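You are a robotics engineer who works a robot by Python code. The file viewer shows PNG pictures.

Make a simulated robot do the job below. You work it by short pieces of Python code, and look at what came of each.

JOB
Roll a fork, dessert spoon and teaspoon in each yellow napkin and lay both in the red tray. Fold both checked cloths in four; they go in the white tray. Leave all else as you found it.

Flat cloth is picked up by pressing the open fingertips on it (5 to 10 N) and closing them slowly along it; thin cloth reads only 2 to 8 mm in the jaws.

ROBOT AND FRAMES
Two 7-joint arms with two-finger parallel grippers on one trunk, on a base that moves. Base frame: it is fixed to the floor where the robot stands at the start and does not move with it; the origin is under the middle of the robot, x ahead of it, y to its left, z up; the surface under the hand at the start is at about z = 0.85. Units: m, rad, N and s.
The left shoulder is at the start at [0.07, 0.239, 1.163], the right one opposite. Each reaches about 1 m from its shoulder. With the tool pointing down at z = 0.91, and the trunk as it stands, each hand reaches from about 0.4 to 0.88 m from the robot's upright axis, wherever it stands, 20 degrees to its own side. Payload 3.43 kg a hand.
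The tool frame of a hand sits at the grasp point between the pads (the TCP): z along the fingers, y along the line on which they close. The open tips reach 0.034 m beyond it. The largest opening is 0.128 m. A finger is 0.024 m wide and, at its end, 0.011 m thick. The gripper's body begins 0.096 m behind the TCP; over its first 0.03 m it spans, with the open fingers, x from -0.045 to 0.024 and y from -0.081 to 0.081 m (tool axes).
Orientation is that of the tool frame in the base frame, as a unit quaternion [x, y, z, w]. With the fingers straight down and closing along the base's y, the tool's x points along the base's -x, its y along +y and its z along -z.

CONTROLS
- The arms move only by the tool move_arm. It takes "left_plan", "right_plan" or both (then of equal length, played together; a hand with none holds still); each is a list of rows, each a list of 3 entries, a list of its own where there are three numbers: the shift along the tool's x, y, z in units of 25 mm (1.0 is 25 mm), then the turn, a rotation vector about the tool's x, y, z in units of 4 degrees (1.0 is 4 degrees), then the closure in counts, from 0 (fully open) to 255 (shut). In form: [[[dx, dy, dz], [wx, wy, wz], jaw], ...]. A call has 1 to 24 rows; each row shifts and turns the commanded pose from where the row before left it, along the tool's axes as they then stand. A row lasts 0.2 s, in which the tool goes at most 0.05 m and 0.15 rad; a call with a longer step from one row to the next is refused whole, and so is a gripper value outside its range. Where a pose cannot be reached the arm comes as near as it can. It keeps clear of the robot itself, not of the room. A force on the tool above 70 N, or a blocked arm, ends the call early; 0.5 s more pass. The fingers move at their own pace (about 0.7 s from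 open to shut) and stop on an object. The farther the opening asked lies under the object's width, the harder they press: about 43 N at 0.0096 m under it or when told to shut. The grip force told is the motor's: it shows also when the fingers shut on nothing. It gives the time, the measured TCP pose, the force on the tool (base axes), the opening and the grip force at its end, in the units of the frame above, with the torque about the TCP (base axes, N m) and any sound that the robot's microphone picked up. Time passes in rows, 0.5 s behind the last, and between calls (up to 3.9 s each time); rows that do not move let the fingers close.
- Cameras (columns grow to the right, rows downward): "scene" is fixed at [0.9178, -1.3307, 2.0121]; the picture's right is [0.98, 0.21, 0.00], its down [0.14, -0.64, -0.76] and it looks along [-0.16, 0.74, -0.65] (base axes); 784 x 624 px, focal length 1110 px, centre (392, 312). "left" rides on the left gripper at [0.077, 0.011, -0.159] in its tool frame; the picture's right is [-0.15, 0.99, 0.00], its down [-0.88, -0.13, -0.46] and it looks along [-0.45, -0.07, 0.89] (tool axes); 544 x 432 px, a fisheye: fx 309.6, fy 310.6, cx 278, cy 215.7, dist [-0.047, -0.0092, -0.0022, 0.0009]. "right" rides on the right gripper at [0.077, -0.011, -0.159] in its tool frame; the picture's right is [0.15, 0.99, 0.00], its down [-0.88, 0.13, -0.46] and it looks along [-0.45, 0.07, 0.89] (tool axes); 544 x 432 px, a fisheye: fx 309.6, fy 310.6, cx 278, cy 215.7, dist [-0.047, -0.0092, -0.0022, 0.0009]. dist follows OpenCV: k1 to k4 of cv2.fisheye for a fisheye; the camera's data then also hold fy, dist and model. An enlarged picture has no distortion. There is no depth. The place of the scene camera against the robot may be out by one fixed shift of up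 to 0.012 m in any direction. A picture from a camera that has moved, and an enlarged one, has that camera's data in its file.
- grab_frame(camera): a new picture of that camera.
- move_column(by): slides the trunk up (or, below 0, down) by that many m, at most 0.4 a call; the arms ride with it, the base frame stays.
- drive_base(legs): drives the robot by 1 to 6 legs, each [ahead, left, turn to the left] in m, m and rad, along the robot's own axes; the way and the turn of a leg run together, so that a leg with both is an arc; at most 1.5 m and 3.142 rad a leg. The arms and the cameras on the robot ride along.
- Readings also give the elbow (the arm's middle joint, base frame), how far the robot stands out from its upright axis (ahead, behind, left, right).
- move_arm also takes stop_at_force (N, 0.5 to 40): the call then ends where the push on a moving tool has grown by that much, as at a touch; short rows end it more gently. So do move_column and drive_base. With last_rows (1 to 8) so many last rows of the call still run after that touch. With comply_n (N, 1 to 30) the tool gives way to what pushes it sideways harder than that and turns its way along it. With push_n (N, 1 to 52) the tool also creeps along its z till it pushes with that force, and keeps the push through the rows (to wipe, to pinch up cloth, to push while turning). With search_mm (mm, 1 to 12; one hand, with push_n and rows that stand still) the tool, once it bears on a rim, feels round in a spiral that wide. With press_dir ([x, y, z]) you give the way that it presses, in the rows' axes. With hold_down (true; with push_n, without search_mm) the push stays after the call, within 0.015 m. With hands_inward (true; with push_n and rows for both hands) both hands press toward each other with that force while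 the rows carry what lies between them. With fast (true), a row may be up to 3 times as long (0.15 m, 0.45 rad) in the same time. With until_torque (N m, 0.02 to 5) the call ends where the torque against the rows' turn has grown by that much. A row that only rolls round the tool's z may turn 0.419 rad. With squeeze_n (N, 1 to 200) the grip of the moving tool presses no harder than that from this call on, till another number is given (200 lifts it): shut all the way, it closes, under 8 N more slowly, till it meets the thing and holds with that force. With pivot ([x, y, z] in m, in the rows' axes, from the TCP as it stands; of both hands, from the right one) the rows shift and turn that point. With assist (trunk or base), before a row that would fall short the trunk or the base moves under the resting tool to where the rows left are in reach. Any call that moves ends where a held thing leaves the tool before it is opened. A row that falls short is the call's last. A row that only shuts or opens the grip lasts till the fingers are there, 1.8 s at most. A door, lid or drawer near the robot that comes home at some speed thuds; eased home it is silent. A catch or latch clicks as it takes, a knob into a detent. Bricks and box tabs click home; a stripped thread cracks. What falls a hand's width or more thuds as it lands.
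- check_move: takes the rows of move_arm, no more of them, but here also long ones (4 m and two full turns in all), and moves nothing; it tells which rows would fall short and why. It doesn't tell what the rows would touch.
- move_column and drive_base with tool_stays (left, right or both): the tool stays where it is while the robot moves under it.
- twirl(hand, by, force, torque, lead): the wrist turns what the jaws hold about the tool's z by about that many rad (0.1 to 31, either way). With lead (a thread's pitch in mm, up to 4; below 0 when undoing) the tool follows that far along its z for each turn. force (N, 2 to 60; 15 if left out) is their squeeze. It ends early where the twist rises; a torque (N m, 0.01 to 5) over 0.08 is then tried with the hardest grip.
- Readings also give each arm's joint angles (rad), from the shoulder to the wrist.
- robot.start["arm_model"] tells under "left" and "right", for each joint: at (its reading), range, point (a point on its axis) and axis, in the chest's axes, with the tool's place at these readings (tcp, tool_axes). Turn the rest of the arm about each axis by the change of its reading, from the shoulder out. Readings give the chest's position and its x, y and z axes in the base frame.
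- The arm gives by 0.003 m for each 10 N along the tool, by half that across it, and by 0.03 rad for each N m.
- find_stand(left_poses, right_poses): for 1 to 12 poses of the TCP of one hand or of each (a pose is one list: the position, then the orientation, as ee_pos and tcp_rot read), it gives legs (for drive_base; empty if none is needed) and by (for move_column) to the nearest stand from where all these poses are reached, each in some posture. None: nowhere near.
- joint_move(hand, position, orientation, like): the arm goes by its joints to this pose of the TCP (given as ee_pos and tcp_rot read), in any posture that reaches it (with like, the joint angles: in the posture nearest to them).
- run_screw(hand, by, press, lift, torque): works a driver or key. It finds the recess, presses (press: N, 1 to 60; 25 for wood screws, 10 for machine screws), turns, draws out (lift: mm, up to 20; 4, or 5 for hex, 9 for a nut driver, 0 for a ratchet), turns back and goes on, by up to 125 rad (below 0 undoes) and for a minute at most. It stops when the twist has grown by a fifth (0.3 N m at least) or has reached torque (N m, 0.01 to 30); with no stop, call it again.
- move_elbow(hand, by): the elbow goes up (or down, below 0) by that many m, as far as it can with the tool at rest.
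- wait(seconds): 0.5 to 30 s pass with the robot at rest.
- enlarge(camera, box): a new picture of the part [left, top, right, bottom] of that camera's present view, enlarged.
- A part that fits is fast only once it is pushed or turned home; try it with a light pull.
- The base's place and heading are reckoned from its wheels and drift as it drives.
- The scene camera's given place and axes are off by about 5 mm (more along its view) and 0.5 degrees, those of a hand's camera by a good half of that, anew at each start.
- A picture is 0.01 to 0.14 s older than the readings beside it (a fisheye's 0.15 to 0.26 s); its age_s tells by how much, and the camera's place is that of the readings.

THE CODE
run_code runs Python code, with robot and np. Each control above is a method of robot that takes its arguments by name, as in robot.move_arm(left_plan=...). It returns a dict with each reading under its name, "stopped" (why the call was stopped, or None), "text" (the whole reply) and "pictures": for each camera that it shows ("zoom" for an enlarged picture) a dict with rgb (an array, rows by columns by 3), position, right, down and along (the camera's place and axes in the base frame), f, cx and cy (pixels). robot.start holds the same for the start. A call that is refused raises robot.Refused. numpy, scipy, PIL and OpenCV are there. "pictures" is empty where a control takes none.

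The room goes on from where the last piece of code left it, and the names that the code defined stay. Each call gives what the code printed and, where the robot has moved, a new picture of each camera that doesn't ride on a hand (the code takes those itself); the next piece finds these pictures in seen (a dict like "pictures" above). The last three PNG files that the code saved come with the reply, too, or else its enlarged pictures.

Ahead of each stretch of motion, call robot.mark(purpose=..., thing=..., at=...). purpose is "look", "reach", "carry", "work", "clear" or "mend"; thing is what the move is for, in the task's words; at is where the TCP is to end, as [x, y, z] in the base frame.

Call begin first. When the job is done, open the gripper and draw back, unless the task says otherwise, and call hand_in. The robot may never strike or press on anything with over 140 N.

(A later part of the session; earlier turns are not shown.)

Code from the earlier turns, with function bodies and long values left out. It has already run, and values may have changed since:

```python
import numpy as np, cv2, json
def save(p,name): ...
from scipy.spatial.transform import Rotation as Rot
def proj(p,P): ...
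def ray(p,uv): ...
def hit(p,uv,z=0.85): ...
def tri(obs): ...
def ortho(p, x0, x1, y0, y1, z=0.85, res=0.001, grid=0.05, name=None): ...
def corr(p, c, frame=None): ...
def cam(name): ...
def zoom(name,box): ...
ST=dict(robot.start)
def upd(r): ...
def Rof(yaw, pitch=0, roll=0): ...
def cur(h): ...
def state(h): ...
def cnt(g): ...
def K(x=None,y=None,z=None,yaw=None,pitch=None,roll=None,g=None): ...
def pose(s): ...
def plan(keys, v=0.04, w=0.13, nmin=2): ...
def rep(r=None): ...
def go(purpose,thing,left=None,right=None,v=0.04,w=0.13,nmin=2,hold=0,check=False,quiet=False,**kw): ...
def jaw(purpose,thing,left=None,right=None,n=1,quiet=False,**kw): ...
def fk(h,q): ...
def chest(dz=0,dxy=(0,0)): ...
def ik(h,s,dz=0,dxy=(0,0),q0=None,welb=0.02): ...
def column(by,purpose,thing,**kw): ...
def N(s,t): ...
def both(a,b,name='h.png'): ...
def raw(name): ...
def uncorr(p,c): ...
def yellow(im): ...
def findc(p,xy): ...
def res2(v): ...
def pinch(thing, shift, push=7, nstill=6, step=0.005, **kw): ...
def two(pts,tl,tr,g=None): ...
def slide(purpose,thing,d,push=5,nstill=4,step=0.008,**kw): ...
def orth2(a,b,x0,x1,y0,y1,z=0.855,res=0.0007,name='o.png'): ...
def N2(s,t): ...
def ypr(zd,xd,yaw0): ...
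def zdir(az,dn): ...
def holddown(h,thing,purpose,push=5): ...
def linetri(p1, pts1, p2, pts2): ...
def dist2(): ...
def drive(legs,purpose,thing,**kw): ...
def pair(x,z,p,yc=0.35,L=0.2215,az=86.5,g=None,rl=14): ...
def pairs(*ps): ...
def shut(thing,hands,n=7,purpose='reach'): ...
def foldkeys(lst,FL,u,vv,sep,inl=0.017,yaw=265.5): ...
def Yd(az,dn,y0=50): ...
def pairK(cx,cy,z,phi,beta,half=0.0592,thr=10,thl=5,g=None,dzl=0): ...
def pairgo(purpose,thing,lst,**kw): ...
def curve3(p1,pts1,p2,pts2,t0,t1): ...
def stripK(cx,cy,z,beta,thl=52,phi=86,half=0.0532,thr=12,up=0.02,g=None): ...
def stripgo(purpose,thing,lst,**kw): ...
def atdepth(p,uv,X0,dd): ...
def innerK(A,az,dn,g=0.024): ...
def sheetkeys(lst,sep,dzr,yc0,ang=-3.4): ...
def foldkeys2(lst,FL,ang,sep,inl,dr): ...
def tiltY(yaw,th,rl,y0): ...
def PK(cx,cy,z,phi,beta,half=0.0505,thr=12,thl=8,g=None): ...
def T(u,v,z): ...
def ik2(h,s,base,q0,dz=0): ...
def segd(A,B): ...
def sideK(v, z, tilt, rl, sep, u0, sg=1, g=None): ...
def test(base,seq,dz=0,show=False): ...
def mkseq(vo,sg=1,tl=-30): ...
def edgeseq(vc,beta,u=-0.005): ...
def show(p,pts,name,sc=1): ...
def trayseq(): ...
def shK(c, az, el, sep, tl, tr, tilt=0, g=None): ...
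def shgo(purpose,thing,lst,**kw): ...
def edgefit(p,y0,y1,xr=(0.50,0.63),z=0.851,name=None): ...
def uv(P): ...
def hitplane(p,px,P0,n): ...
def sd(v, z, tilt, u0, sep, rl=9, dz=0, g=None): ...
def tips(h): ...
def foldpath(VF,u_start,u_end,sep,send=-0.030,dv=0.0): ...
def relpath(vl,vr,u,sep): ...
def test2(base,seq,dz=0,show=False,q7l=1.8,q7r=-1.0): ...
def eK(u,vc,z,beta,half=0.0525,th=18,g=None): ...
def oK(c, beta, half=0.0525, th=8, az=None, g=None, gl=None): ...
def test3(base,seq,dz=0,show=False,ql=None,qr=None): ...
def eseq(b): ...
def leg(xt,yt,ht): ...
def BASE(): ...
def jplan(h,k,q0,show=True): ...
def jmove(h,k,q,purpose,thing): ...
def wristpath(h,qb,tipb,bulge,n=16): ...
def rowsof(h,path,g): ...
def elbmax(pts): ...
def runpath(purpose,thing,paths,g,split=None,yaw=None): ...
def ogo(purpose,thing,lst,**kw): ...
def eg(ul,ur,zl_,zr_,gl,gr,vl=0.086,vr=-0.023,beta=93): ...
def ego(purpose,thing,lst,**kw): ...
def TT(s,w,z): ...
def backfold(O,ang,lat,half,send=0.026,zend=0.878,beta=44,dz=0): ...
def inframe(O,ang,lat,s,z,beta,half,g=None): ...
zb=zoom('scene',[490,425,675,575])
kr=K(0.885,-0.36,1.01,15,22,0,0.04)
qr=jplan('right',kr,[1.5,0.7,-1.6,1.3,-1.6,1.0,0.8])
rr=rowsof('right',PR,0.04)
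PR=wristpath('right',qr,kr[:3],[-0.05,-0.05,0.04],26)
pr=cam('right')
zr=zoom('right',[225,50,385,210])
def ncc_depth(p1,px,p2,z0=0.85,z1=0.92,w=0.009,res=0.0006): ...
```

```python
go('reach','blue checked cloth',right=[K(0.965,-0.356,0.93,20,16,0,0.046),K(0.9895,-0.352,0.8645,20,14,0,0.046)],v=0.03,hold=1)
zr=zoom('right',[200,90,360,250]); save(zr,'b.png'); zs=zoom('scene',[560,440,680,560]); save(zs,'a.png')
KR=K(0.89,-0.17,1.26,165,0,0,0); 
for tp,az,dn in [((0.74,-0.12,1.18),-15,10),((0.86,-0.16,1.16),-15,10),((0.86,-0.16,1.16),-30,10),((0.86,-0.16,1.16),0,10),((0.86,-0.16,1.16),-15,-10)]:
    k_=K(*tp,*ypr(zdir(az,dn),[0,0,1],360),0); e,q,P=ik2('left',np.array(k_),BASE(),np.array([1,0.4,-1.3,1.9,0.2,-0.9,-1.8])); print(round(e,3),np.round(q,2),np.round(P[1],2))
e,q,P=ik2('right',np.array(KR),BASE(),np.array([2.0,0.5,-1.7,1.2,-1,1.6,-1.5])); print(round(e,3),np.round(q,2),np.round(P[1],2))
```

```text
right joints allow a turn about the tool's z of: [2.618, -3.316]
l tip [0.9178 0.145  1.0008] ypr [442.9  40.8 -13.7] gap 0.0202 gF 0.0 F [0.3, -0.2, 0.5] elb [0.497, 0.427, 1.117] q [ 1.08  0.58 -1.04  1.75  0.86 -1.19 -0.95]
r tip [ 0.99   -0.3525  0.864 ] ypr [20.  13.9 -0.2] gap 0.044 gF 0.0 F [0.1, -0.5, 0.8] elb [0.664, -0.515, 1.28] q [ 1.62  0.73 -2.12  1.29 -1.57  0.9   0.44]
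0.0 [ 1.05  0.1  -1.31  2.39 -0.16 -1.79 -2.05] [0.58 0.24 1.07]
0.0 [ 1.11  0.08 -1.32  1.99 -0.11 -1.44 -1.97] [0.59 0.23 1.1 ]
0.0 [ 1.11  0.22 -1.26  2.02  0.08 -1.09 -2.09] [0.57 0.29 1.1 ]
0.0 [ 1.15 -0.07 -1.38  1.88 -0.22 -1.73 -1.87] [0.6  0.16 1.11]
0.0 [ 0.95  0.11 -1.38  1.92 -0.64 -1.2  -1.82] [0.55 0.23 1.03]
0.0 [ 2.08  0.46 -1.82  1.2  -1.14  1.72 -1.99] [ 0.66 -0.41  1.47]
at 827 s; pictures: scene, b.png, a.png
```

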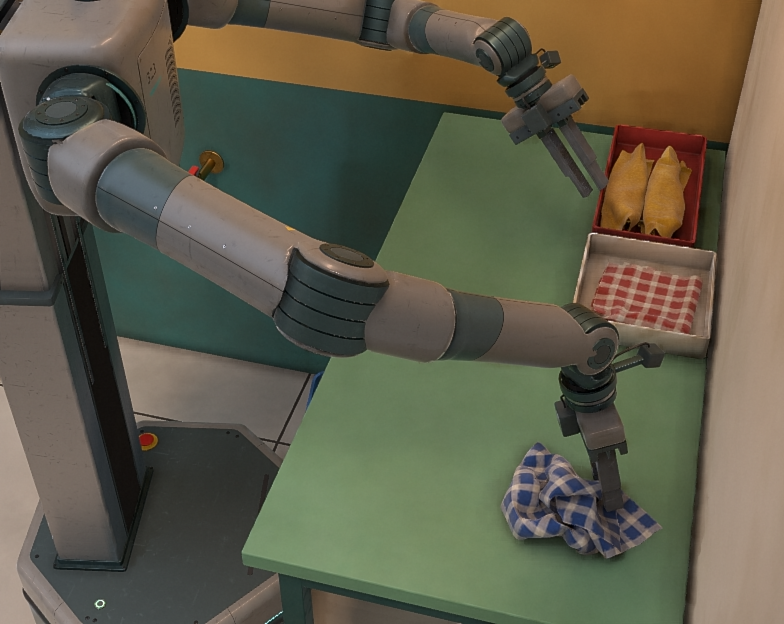

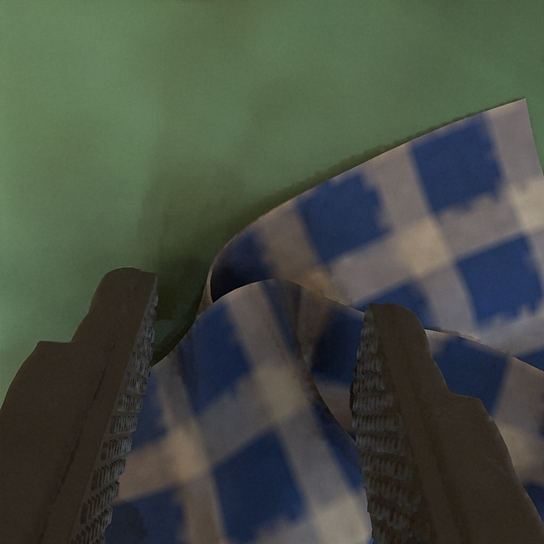

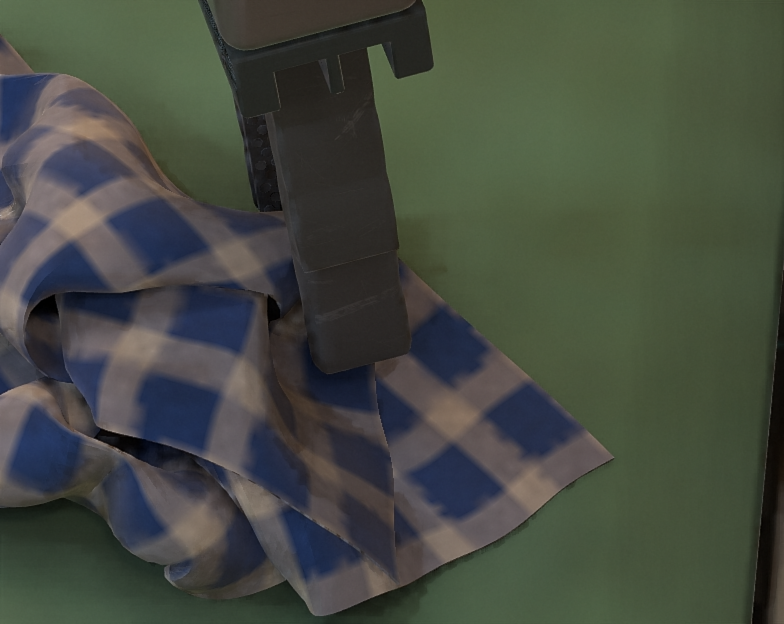

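```python
shut('blue checked cloth',['right'],n=5)
oL=ypr(zdir(-22,12),[0,0,1],360)
Lk=[K(0.84,0.12,1.06,420,52,-17,0.03),K(0.78,0.04,1.13,385,68,-20,0.038),K(0.75,-0.05,1.17,*oL,0.038)]
Rk=[K(0.975,-0.35,1.0,40,10,0),K(0.93,-0.29,1.19,110,4,0),K(0.89,-0.17,1.27,160,0,0)]
go('work','blue checked cloth',left=Lk,right=Rk,v=0.04,check=True)
```

```text
right joints allow a turn about the tool's z of: [2.618, -3.316]
l tip [0.9177 0.145  1.0008] ypr [442.9  40.8 -13.7] gap 0.0202 gF 0.0 F [0.0, -0.1, 0.7] elb [0.497, 0.427, 1.117] q [ 1.08  0.58 -1.04  1.74  0.86 -1.19 -0.95]
r tip [ 0.9896 -0.3524  0.8646] ypr [20.  14.2 -0.4] gap 0.0031 gF 4.9 F [0.2, -0.3, 0.6] elb [0.664, -0.515, 1.281] q [ 1.63  0.73 -2.13  1.3  -1.58  0.9   0.44]
21 rows; every row is in reach
at 844 s; pictures: scene
```

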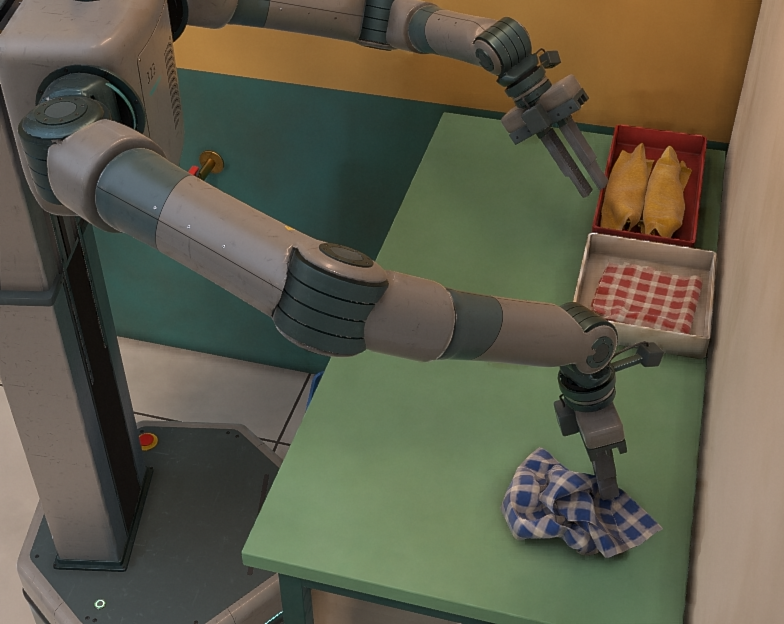

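```python
go('work','blue checked cloth',left=Lk,right=Rk,v=0.04,hold=3)
pl=cam('left'); pr=cam('right'); both(pl,pr,'b.png'); zs=zoom('scene',[470,90,700,360]); save(zs,'a.png')
```

```text
left joints allow a turn about the tool's z of: [2.618, -2.967] | right joints allow a turn about the tool's z of: [5.061, -1.047]
l tip [ 0.7509 -0.0492  1.1705] ypr [355.6  77.2 -21.3] gap 0.0372 gF 0.1 F [0.8, -0.9, 0.1] elb [0.5569, 0.378, 1.176] q [ 1.3   0.44 -1.48  2.48  0.05 -1.5  -1.76]
r tip [ 0.8914 -0.1727  1.2714] ypr [160.2  -0.2   0.2] gap 0.0025 gF 43.0 F [0.4, 0.4, 0.3] elb [0.659, -0.412, 1.466] q [ 2.08  0.46 -1.77  1.19 -1.16  1.77 -1.9 ]
at 852 s; pictures: scene, b.png, a.png
```

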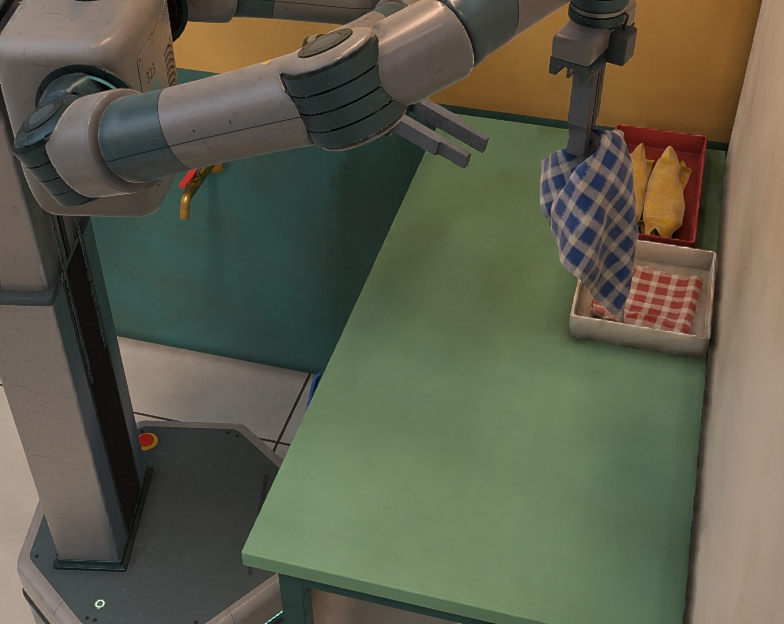

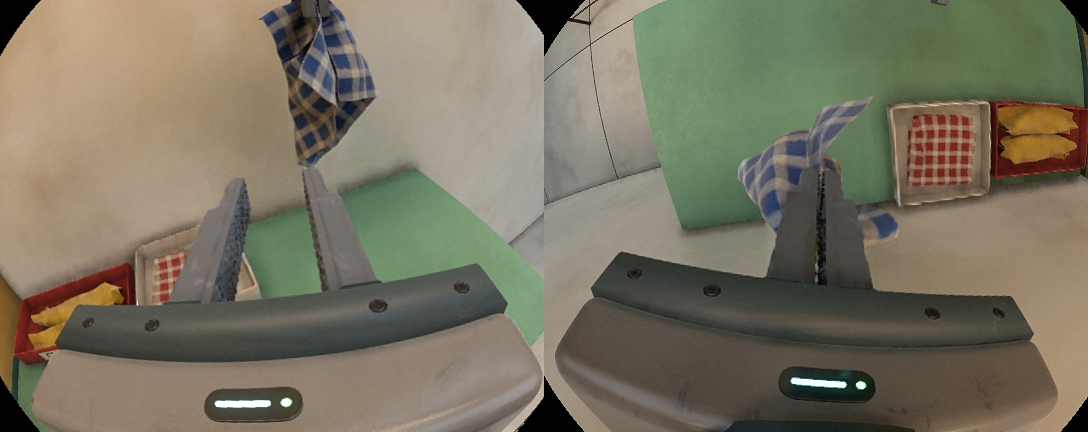

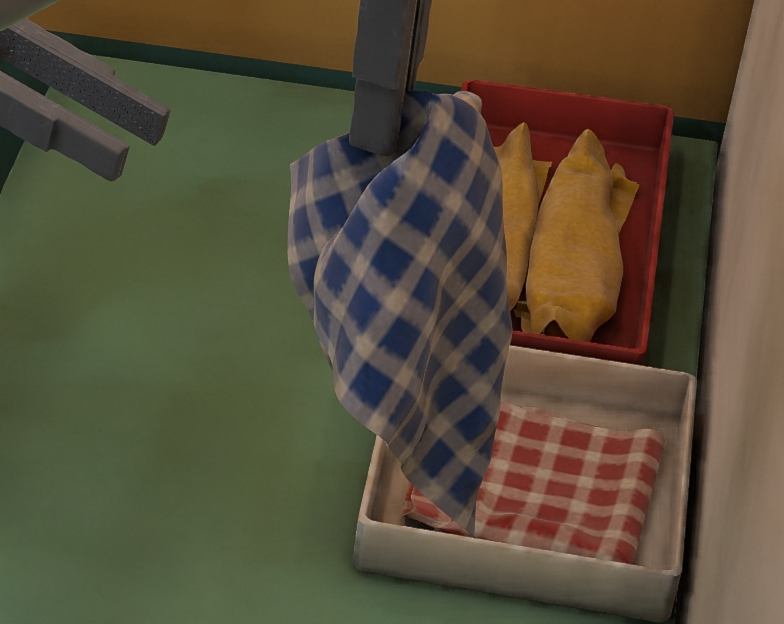

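```python
zl=zoom('left',[250,0,390,140]); zr=zoom('right',[230,75,350,195]); both(zl,zr,'b.png'); zs=zoom('scene',[520,130,620,240]); save(zs,'a.png')
```

```text
at 852 s; pictures: b.png, a.png
```

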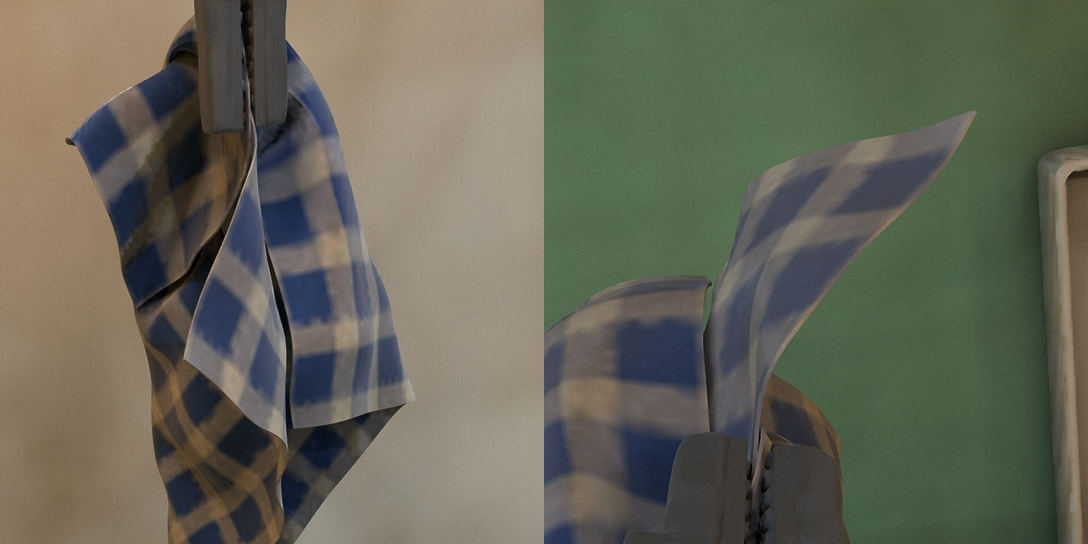

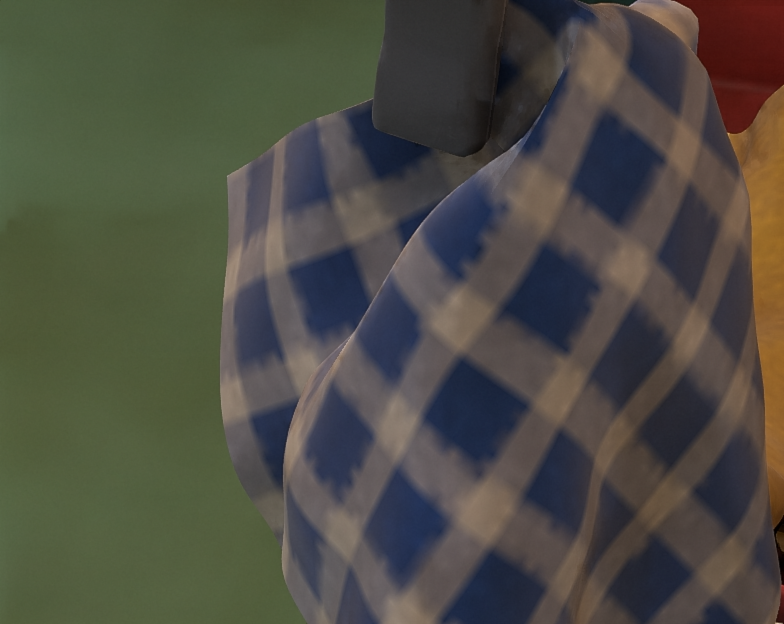

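```python
c=tri([(zl,(185,358)),(zr,(431,112)),(zs,(228,176))]); print(c); C1=c[0]
eu=curve3(zl,[(191,325),(200,295),(212,265),(228,222)],zr,[(431,112),(405,155),(376,192),(330,235),(285,285),(245,342),(225,380),(212,440)],0.2,0.45); print(eu)
el=curve3(zl,[(205,375),(225,394),(250,418),(285,447)],zr,[(431,112),(385,128),(335,138),(280,150),(235,166),(207,183)],0.2,0.45); print(el)
```

```text
(array([ 0.84438515, -0.11942131,  1.21457152]), [np.float64(0.0006056442552627596), np.float64(0.0007569552678546059), np.float64(0.0008195213066046609)])
[[ 0.8499 -0.1256  1.2232  0.3531]
 [ 0.8532 -0.1313  1.2306  0.0171]
 [ 0.8558 -0.1378  1.2379  0.4028]
 [ 0.8595 -0.1466  1.2484  0.0816]]
[[ 0.8464 -0.1277  1.2076  0.0341]
 [ 0.8473 -0.1355  1.1993  0.7559]
 [ 0.8485 -0.1458  1.1881  0.2181]
 [ 0.8538 -0.1638  1.1714  1.7515]]
at 852 s; pictures: none, as the robot has not moved
```

```python
def unit(v): v=np.array(v,float); return v/np.linalg.norm(v)
def cornerK(C,eu,el,back=0.0,g=0.036,lean=12,depth=0.021,inset=0.014,y0=360,side=0.0):
    eu=unit(eu); el=unit(el); dg=unit(eu+el); df=unit(eu-el); eu=(dg+df)/np.sqrt(2); el=(dg-df)/np.sqrt(2); a=np.radians(lean)
    zd=el*np.cos(a)+eu*np.sin(a); xd=eu*np.cos(a)-el*np.sin(a)
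    return K(*(np.array(C)+el*depth+eu*inset-zd*back+np.cross(zd,xd)*side),*ypr(zd,xd,y0),g)
eU=eu[1,:3]-C1; eL=el[1,:3]-C1
Rz=Rot.from_euler('z',44,degrees=True); t_=state('right')[:3]; t2=t_+[0.02,0.0,-0.02]
C2=Rz.apply(C1-t_)+t2; kL=cornerK(C2,Rz.apply(eU),Rz.apply(eL),back=0.06); print(np.round(C2,3),np.round(kL,3))
go('reach','blue checked cloth',left=[kL],right=[K(*t2,204,0,0)],v=0.03,check=True)
go('reach','blue checked cloth',left=[kL],right=[K(*t2,204,0,0)],v=0.03,w=0.1,hold=4)
pl=cam('left'); pr=cam('right'); zl=zoom('left',[210,60,370,220]); zr=zoom('right',[230,65,370,205]); both(zl,zr,'b.png')
```

```text
[ 0.841 -0.167  1.195] [ 8.18000e-01 -1.51000e-01  1.22100e+00  3.57995e+02  5.60960e+01
 -2.65260e+01  3.60000e-02]
7 rows; every row is in reach
left joints allow a turn about the tool's z of: [3.142, -2.967] | right joints allow a turn about the tool's z of: [5.934, -0.349]
l tip [ 0.818  -0.1513  1.2195] ypr [357.9  55.9 -26.7] gap 0.0372 gF 0.0 F [0.5, -0.8, 0.1] elb [0.61, 0.2941, 1.261] q [ 1.51  0.22 -1.27  2.06  0.72 -1.35 -1.79]
r tip [ 0.9114 -0.172   1.2506] ypr [ 2.037e+02 -0.000e+00  2.000e-01] gap 0.0025 gF 42.7 F [0.7, 0.3, 0.9] elb [0.671, -0.404, 1.443] q [ 2.    0.45 -1.71  1.14 -1.24  1.78 -2.68]
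at 856 s; pictures: scene, b.png
```

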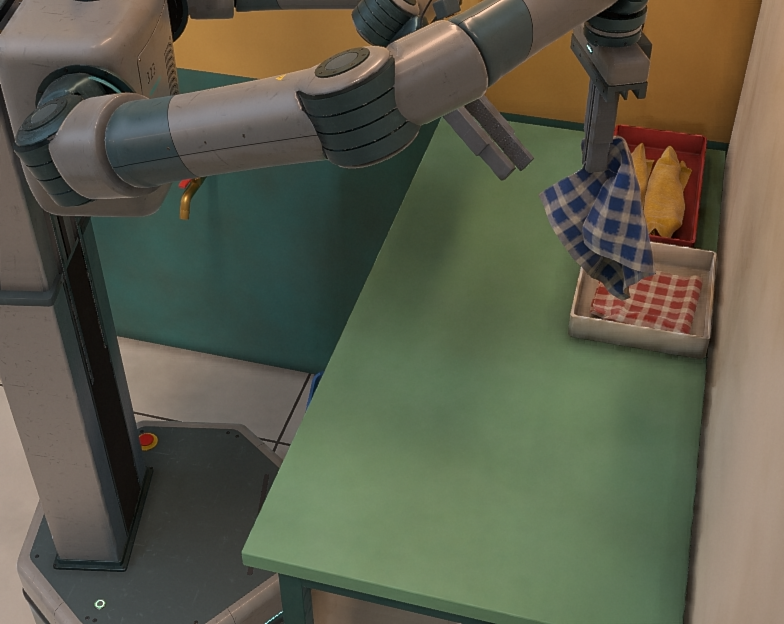

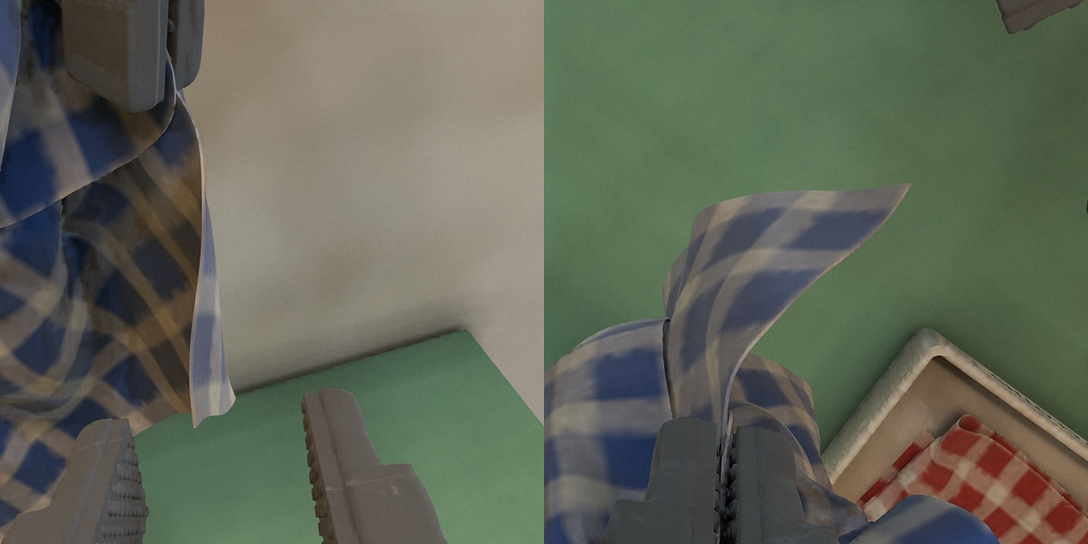

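```python
c=tri([(zl,(194,428)),(zr,(366,184))]); print(c,C2)
kL=cornerK(c[0],Rz.apply(eU),Rz.apply(eL),back=0.0)
go('reach','blue checked cloth',left=[kL],v=0.015,hold=1)
zl=zoom('left',[220,110,340,230]); zr=zoom('right',[250,65,370,185]); both(zl,zr,'b.png'); zs=zoom('scene',[510,140,610,240]); save(zs,'a.png')
```

```text
(array([ 0.84678745, -0.15957038,  1.19128366]), [np.float64(0.00011705931705933383), np.float64(0.00011705931705951535)]) [ 0.84055693 -0.16702099  1.19457152]
left joints allow a turn about the tool's z of: [2.967, -2.793]
l tip [ 0.8692 -0.1703  1.1878] ypr [357.9  55.9 -26.7] gap 0.0372 gF 0.0 F [0.3, -0.8, 0.4] elb [0.614, 0.275, 1.241] q [ 1.46  0.18 -1.32  1.89  0.67 -1.22 -1.86]
r tip [ 0.9111 -0.1722  1.2513] ypr [ 2.037e+02 -0.000e+00  2.000e-01] gap 0.0025 gF 43.0 F [0.4, 0.2, 1.3] elb [0.671, -0.405, 1.444] q [ 2.    0.45 -1.71  1.14 -1.24  1.78 -2.68]
at 857 s; pictures: scene, b.png, a.png
```

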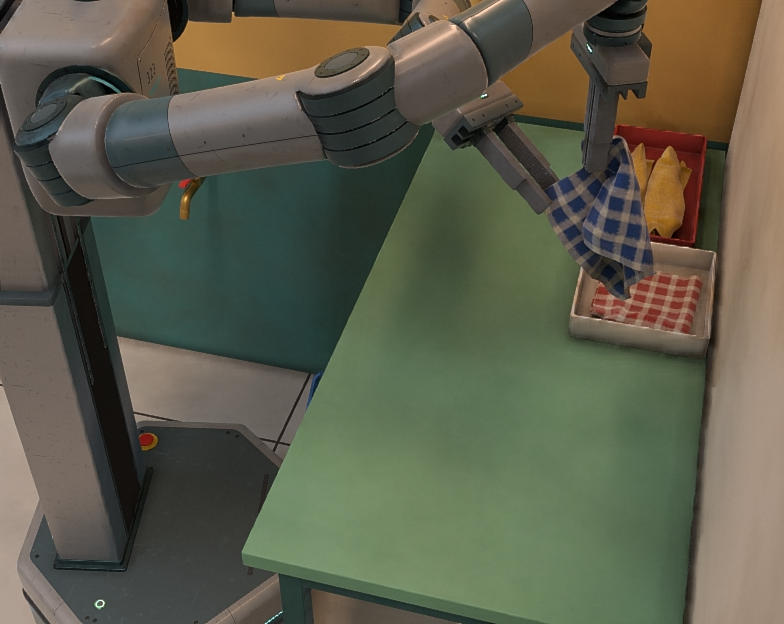

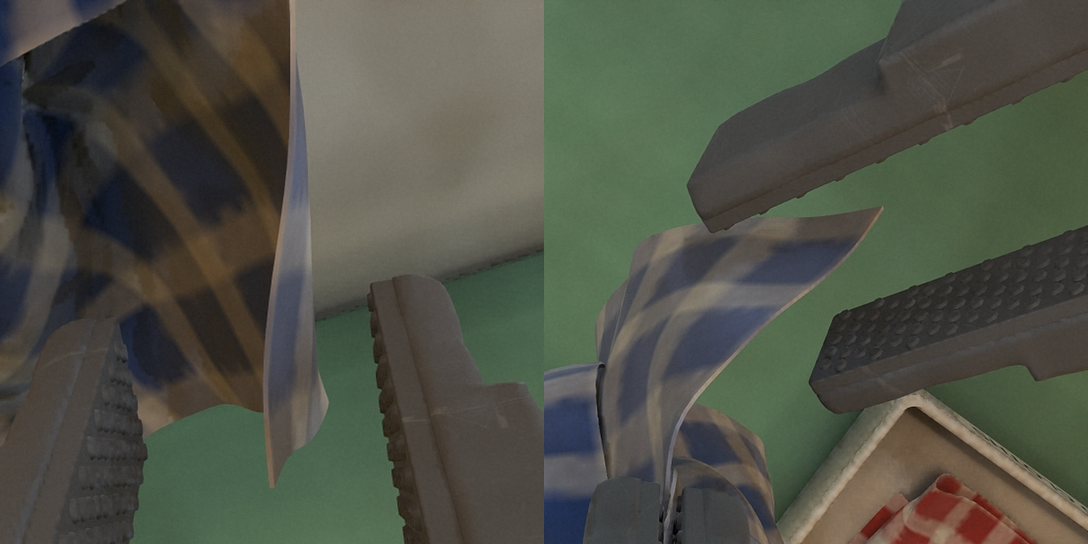

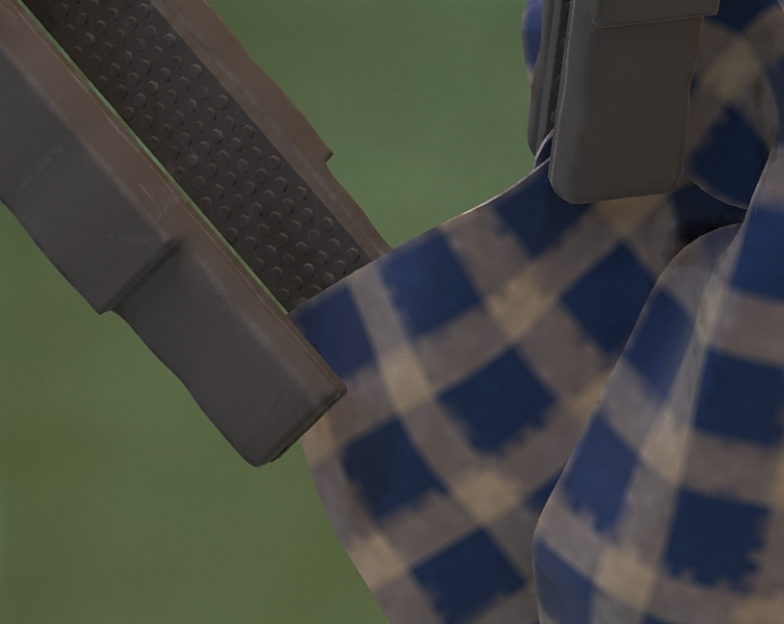

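```python
go('reach','blue checked cloth',left=[K(g=0.0)],nmin=4,hold=2)
sl=state('left'); sr=state('right'); d1=np.array([-0.07,0.02,0.085])
oR=ypr(zdir(118,13),[0,0,1],130); print(np.round(oR,1))
L2=[K(0.765,-0.125,1.29,345,38,-18),K(0.725,-0.09,1.305,330,12,-6),K(0.71,-0.08,1.31,322,-4,3)]
R2=[K(0.875,-0.19,1.345,195,-8,5,0.04),K(0.885,-0.27,1.25,160,-22,35,0.038),K(0.85,-0.29,1.13,*oR,0.038)]
ql=np.array(ST['left_joint angles']); qr=np.array(ST['right_joint angles'])
print(test3(BASE(),[(K(*(sl[:3]+d1),*sl[3:6],0),K(*(sr[:3]+d1),*sr[3:6],0))]+list(zip(L2,R2)),0,show=True,ql=ql,qr=qr))
```

```text
left joints allow a turn about the tool's z of: [2.967, -2.793]
l tip [ 0.8696 -0.1704  1.1876] ypr [357.8  55.8 -26.5] gap 0.0018 gF 38.9 F [0.5, -1.0, 0.5] elb [0.615, 0.274, 1.242] q [ 1.46  0.17 -1.32  1.88  0.67 -1.22 -1.86]
r tip [ 0.9112 -0.1723  1.2513] ypr [ 2.037e+02 -0.000e+00  2.000e-01] gap 0.0025 gF 42.5 F [0.6, 0.1, 1.4] elb [0.671, -0.405, 1.444] q [ 2.    0.45 -1.71  1.14 -1.24  1.78 -2.68]
[157.1 -63.8  59.4]
0 0.0 0.0 0.106 [ 1.62  0.22 -1.25  2.06  0.84 -1.38 -1.76] [ 2.12  0.44 -1.64  1.23 -1.14  1.89 -2.54] [0.61 0.29 1.31] [ 0.65 -0.41  1.49]
1 0.0 0.0 0.168 [ 1.75  0.17 -1.16  1.92  1.25 -1.59 -1.96] [ 2.12  0.41 -1.76  0.92 -1.02  1.96 -2.64] [0.61 0.27 1.37] [ 0.65 -0.39  1.49]
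2 0.0 0.0 0.277 [ 1.84  0.07 -1.11  1.57  1.67 -1.9  -2.28] [ 1.87  0.73 -1.66  0.93 -0.73  1.82 -2.12] [0.61 0.23 1.41] [ 0.65 -0.51  1.38]
3 0.0 0.0 0.35 [ 2.   -0.   -1.35  1.28  1.99 -1.96 -2.57] [ 1.43  0.84 -1.58  0.85 -0.27  1.83 -1.78] [0.59 0.19 1.46] [ 0.64 -0.55  1.24]
0.0
at 864 s; pictures: scene
```

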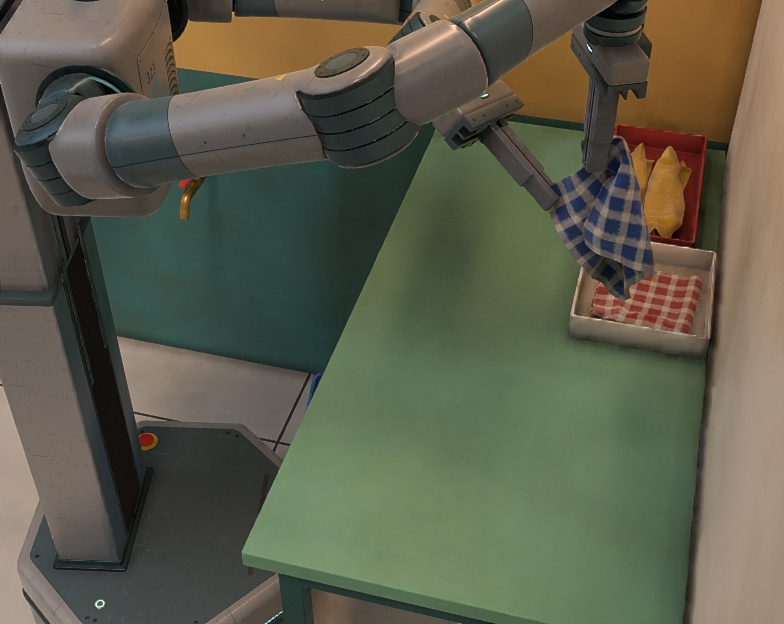

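```python
go('work','blue checked cloth',left=[K(*(sl[:3]+d1))],right=[K(*(sr[:3]+d1),200,0,0)],v=0.04,quiet=True)
jaw('clear','blue checked cloth',right=0.04,n=2,quiet=True)
L2[2]=K(0.71,-0.08,1.30,322,0,0)
go('work','blue checked cloth',left=L2,right=R2,v=0.04,hold=4)
pl=cam('left'); pr=cam('right'); both(pl,pr,'b.png'); zs=zoom('scene',[350,60,600,330]); save(zs,'a.png')
```

```text
left joints allow a turn about the tool's z of: [0.524, -6.109] | right joints allow a turn about the tool's z of: [5.061, -1.396]
l tip [ 0.7099 -0.0807  1.2998] ypr [322.4  -0.    0. ] gap 0.0018 gF 38.8 F [-0.6, 0.0, 0.2] elb [0.578, 0.221, 1.478] q [ 2.04  0.07 -1.41  1.41  2.02 -1.81 -2.53]
r tip [ 0.851  -0.2906  1.1304] ypr [157.1 -63.7  59.5] gap 0.0375 gF 0.0 F [-0.8, -1.1, 2.0] elb [0.636, -0.558, 1.247] q [ 1.48  0.86 -1.66  0.89 -0.23  1.8  -1.8 ]
at 875 s; pictures: scene, b.png, a.png
```

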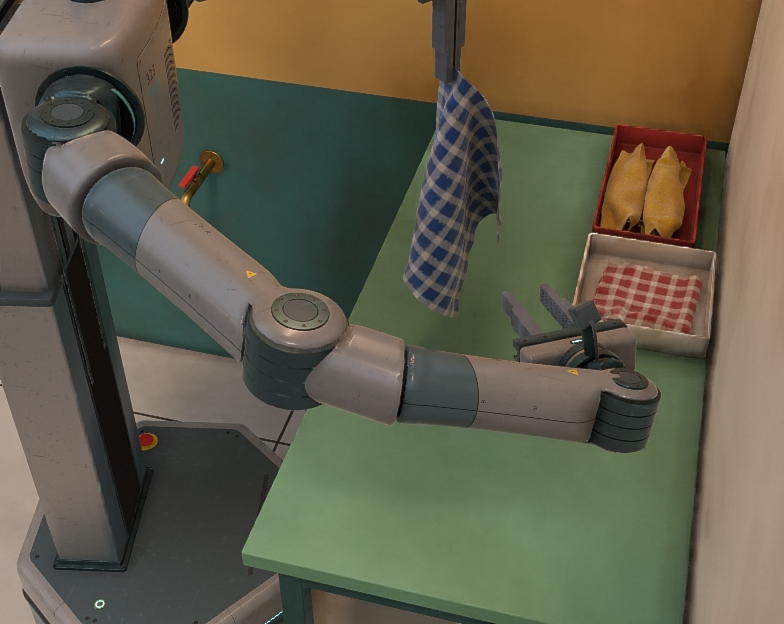

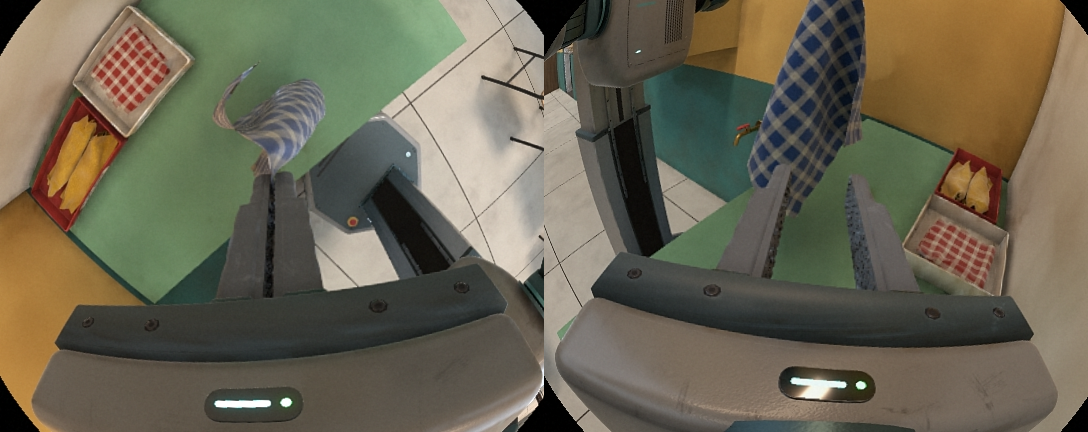

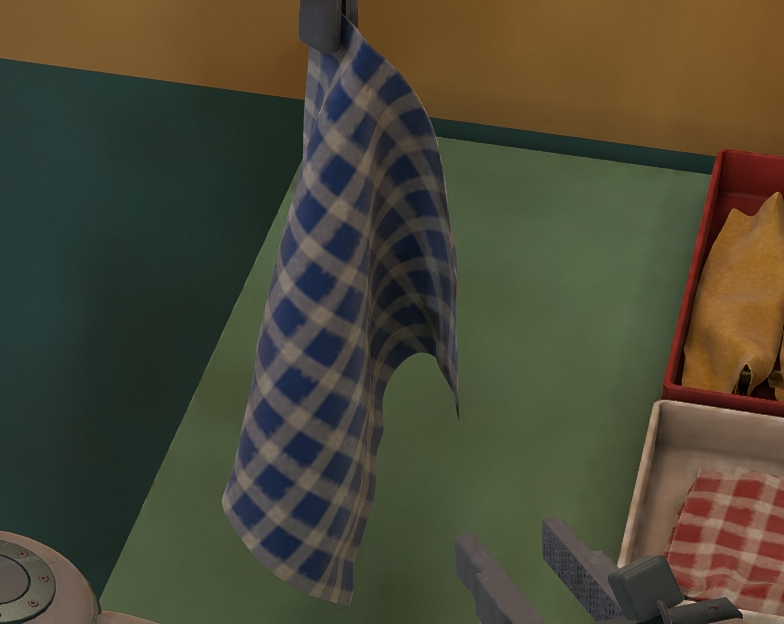

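```python
zl=zoom('left',[200,45,300,145]); zr=zoom('right',[260,60,360,160]); both(zl,zr,'b.png'); zs=zoom('scene',[460,165,540,255]); save(zs,'a.png')
```

```text
at 876 s; pictures: b.png, a.png
```

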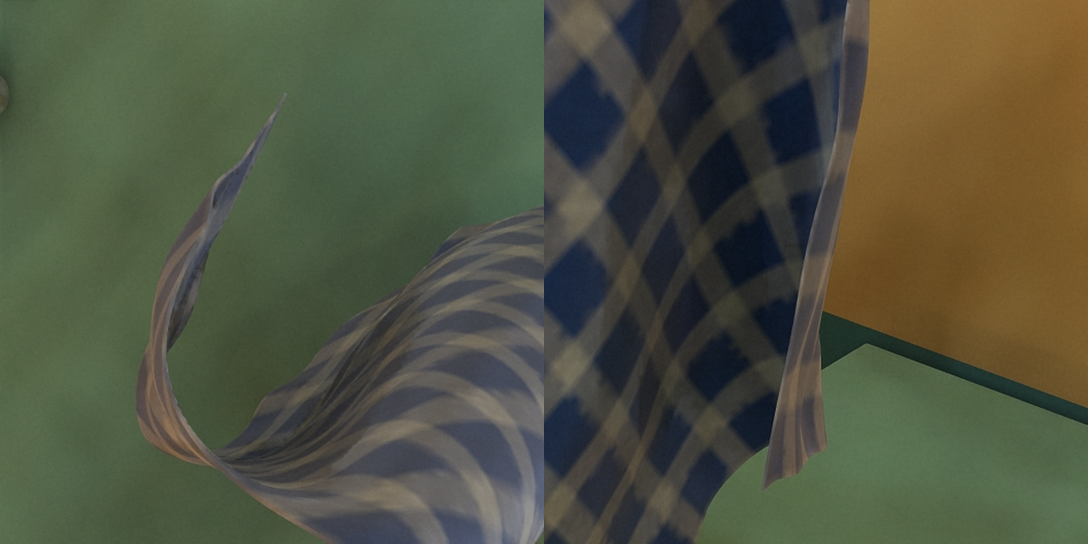

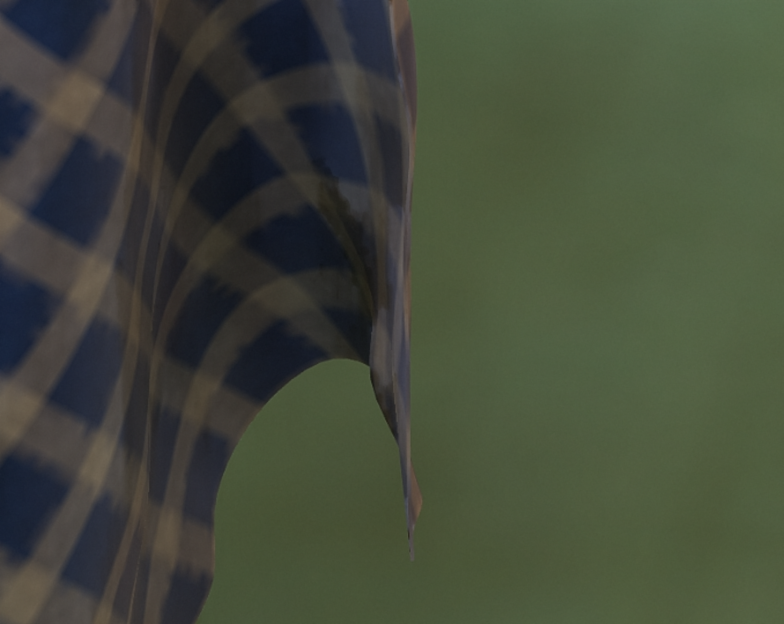

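```python
c=tri([(zl,(287,94)),(zr,(220,489)),(zs,(412,560))]); print(c); C1=c[0]
eu=curve3(zr,[(226,450),(233,415),(241,370),(252,320)],zl,[(287,94),(268,125),(245,165),(222,200),(203,240),(182,290),(167,345)],0.25,0.5); print(eu)
el=curve3(zr,[(240,477),(255,472),(266,455),(283,447)],zl,[(287,94),(262,135),(240,160),(220,177),(190,215),(165,265),(152,320),(140,400)],0.25,0.55); print(el)
ortho(zl,0.72,0.84,-0.18,-0.02,z=C1[2],res=0.0003,grid=0.01,name='o.png')
```

```text
(array([ 0.80416169, -0.12688821,  1.07615004]), [np.float64(0.0009015376012306864), np.float64(0.0015312205652564636), np.float64(0.000948045615392894)])
[[ 0.8013 -0.1174  1.0839  0.0418]
 [ 0.8    -0.1143  1.0925  0.0254]
 [ 0.7985 -0.1115  1.1039  0.1487]
 [ 0.7966 -0.1063  1.1155  0.2286]]
[[ 0.8025 -0.105   1.0715  0.4429]
 [ 0.8039 -0.0973  1.0706  0.1732]
 [ 0.8036 -0.0902  1.0733  0.1153]
 [ 0.8012 -0.069   1.0672  1.2532]]
at 876 s; pictures: o.png
```

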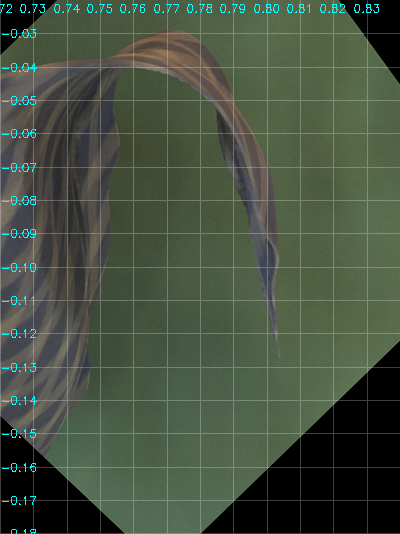

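```python
eU=np.array([-0.15,0.42,0.9]); eL=np.array([-0.07,0.93,-0.33])
k1=cornerK(C1,eU,eL,back=0.07,y0=130); k2=cornerK(C1,eU,eL,back=0.035,y0=130); k3=cornerK(C1,eU,eL,y0=130); print(np.round(k3,3))
go('reach','blue checked cloth',right=[k1,k2,k3],v=0.025,w=0.1,hold=2)
zl=zoom('left',[200,25,300,125]); zr=zoom('right',[220,110,340,230]); both(zl,zr,'b.png')
```

```text
[ 8.01000e-01 -1.02000e-01  1.08100e+00  1.23726e+02 -2.67220e+01
  7.81680e+01  3.60000e-02]
right joints allow a turn about the tool's z of: [5.411, -1.745]
l tip [ 0.7101 -0.0802  1.2997] ypr [322.4  -0.    0. ] gap 0.0018 gF 38.4 F [-0.4, 0.1, 0.3] elb [0.578, 0.221, 1.478] q [ 2.04  0.07 -1.41  1.41  2.01 -1.81 -2.53]
r tip [ 0.8002 -0.1019  1.0808] ypr [124.2 -27.2  78.2] gap 0.0375 gF 0.1 F [0.2, -1.6, 1.8] elb [0.594, -0.603, 1.214] q [ 1.33  0.99 -1.61  1.7  -0.2   0.74 -1.82]
at 880 s; pictures: scene, b.png
```

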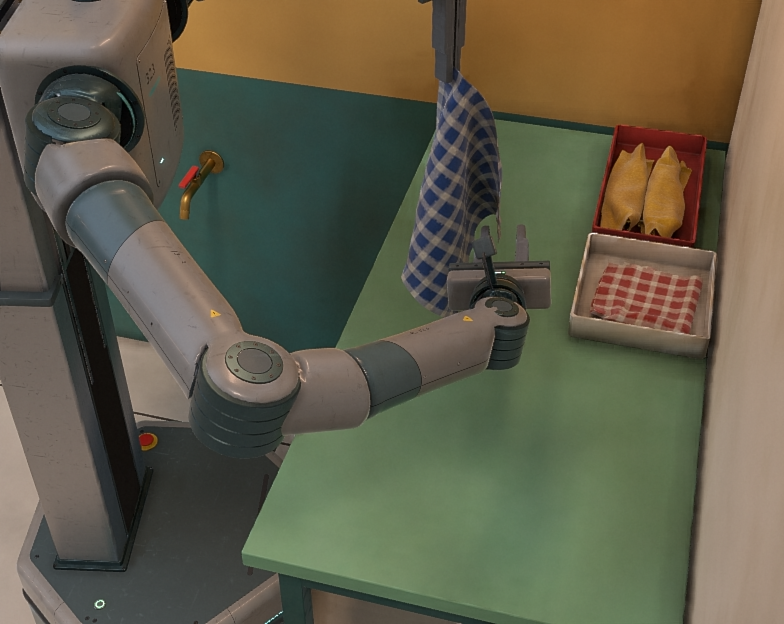

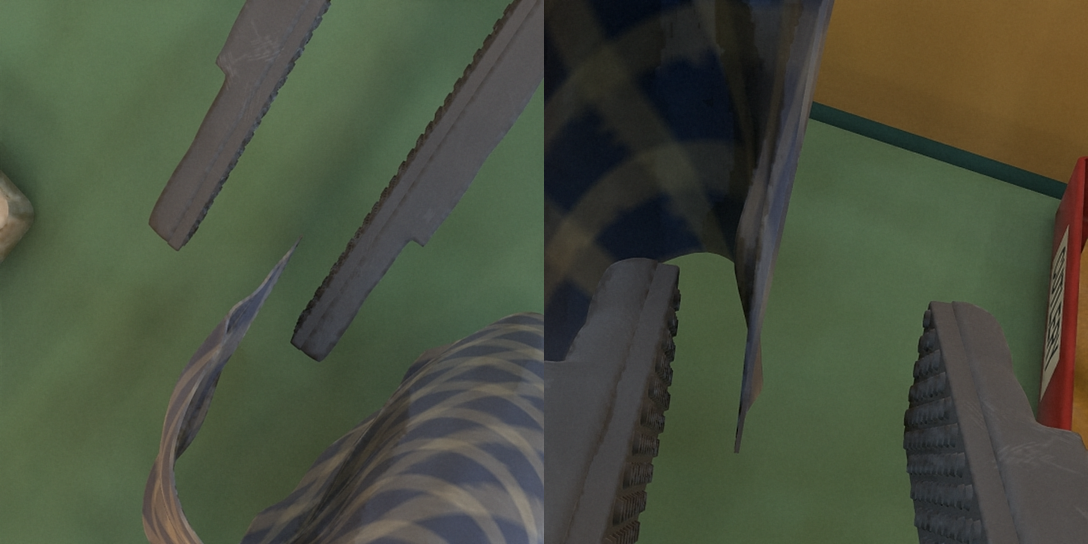

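```python
go('reach','blue checked cloth',right=[K(x=0.7955,g=0.0)],nmin=4,hold=2,quiet=True)
sl=state('left'); sr=state('right'); d=sl[:3]-sr[:3]; print(np.round(sl,3),np.round(sr,3),np.linalg.norm(d),np.degrees(np.arctan2(d[1],d[0])),np.degrees(np.arctan2(d[2],np.hypot(d[0],d[1]))))
lst=[((0.755,-0.095,1.19),135,-50,0.238,2,62),((0.75,-0.095,1.185),147,-22,0.240,6,33),((0.745,-0.09,1.18),153,0,0.242,10,10)]
for a in lst: print(np.round(shK(*a)[0][:6],3),np.round(shK(*a)[1][:6],3))
print(test3(BASE(),[shK(*a) for a in lst],0,show=True,ql=np.array(ST['left_joint angles']),qr=np.array(ST['right_joint angles'])))
shgo('work','blue checked cloth',lst,check=True)
```

```text
[ 7.10000e-01 -8.00000e-02  1.30000e+00  3.22442e+02 -0.00000e+00
  0.00000e+00  0.00000e+00] [ 7.95000e-01 -1.02000e-01  1.08000e+00  1.23869e+02 -2.67240e+01
  7.81700e+01  0.00000e+00] 0.23629959097051592 165.56509245078388 68.15096775004788
[ 7.01000e-01 -4.10000e-02  1.28100e+00  3.15017e+02  1.41500e+00
 -1.41400e+00] [ 8.09000e-01 -1.49000e-01  1.09900e+00  1.54851e+02 -5.30590e+01
  3.86340e+01]
[ 6.57000e-01 -3.40000e-02  1.23000e+00  3.27144e+02  5.03700e+00
 -3.26400e+00] [  0.843  -0.156   1.14  151.426 -28.574  17.255]
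[ 6.37000e-01 -3.50000e-02  1.18000e+00  3.33353e+02  8.92900e+00
 -4.52200e+00] [ 8.53000e-01 -1.45000e-01  1.18000e+00  1.53353e+02 -8.92900e+00
  4.52200e+00]
0 0.0 0.001 0.272 [ 2.    0.18 -1.41  1.56  1.99 -1.77 -2.63] [ 1.58  0.64 -1.78  1.07 -0.41  1.66 -1.81] [0.58 0.27 1.46] [ 0.68 -0.48  1.28]
1 0.0 0.0 0.262 [ 1.93  0.27 -1.39  1.87  1.91 -1.66 -2.24] [ 1.83  0.51 -1.88  1.08 -0.73  1.69 -1.84] [0.58 0.31 1.44] [ 0.69 -0.43  1.37]
2 0.0 0.0 0.254 [ 1.87  0.3  -1.41  2.05  1.78 -1.58 -2.  ] [ 2.01  0.48 -1.9   1.32 -1.    1.59 -1.73] [0.58 0.32 1.41] [ 0.67 -0.42  1.44]
0.001
17 rows; every row is in reach
at 882 s; pictures: scene
```

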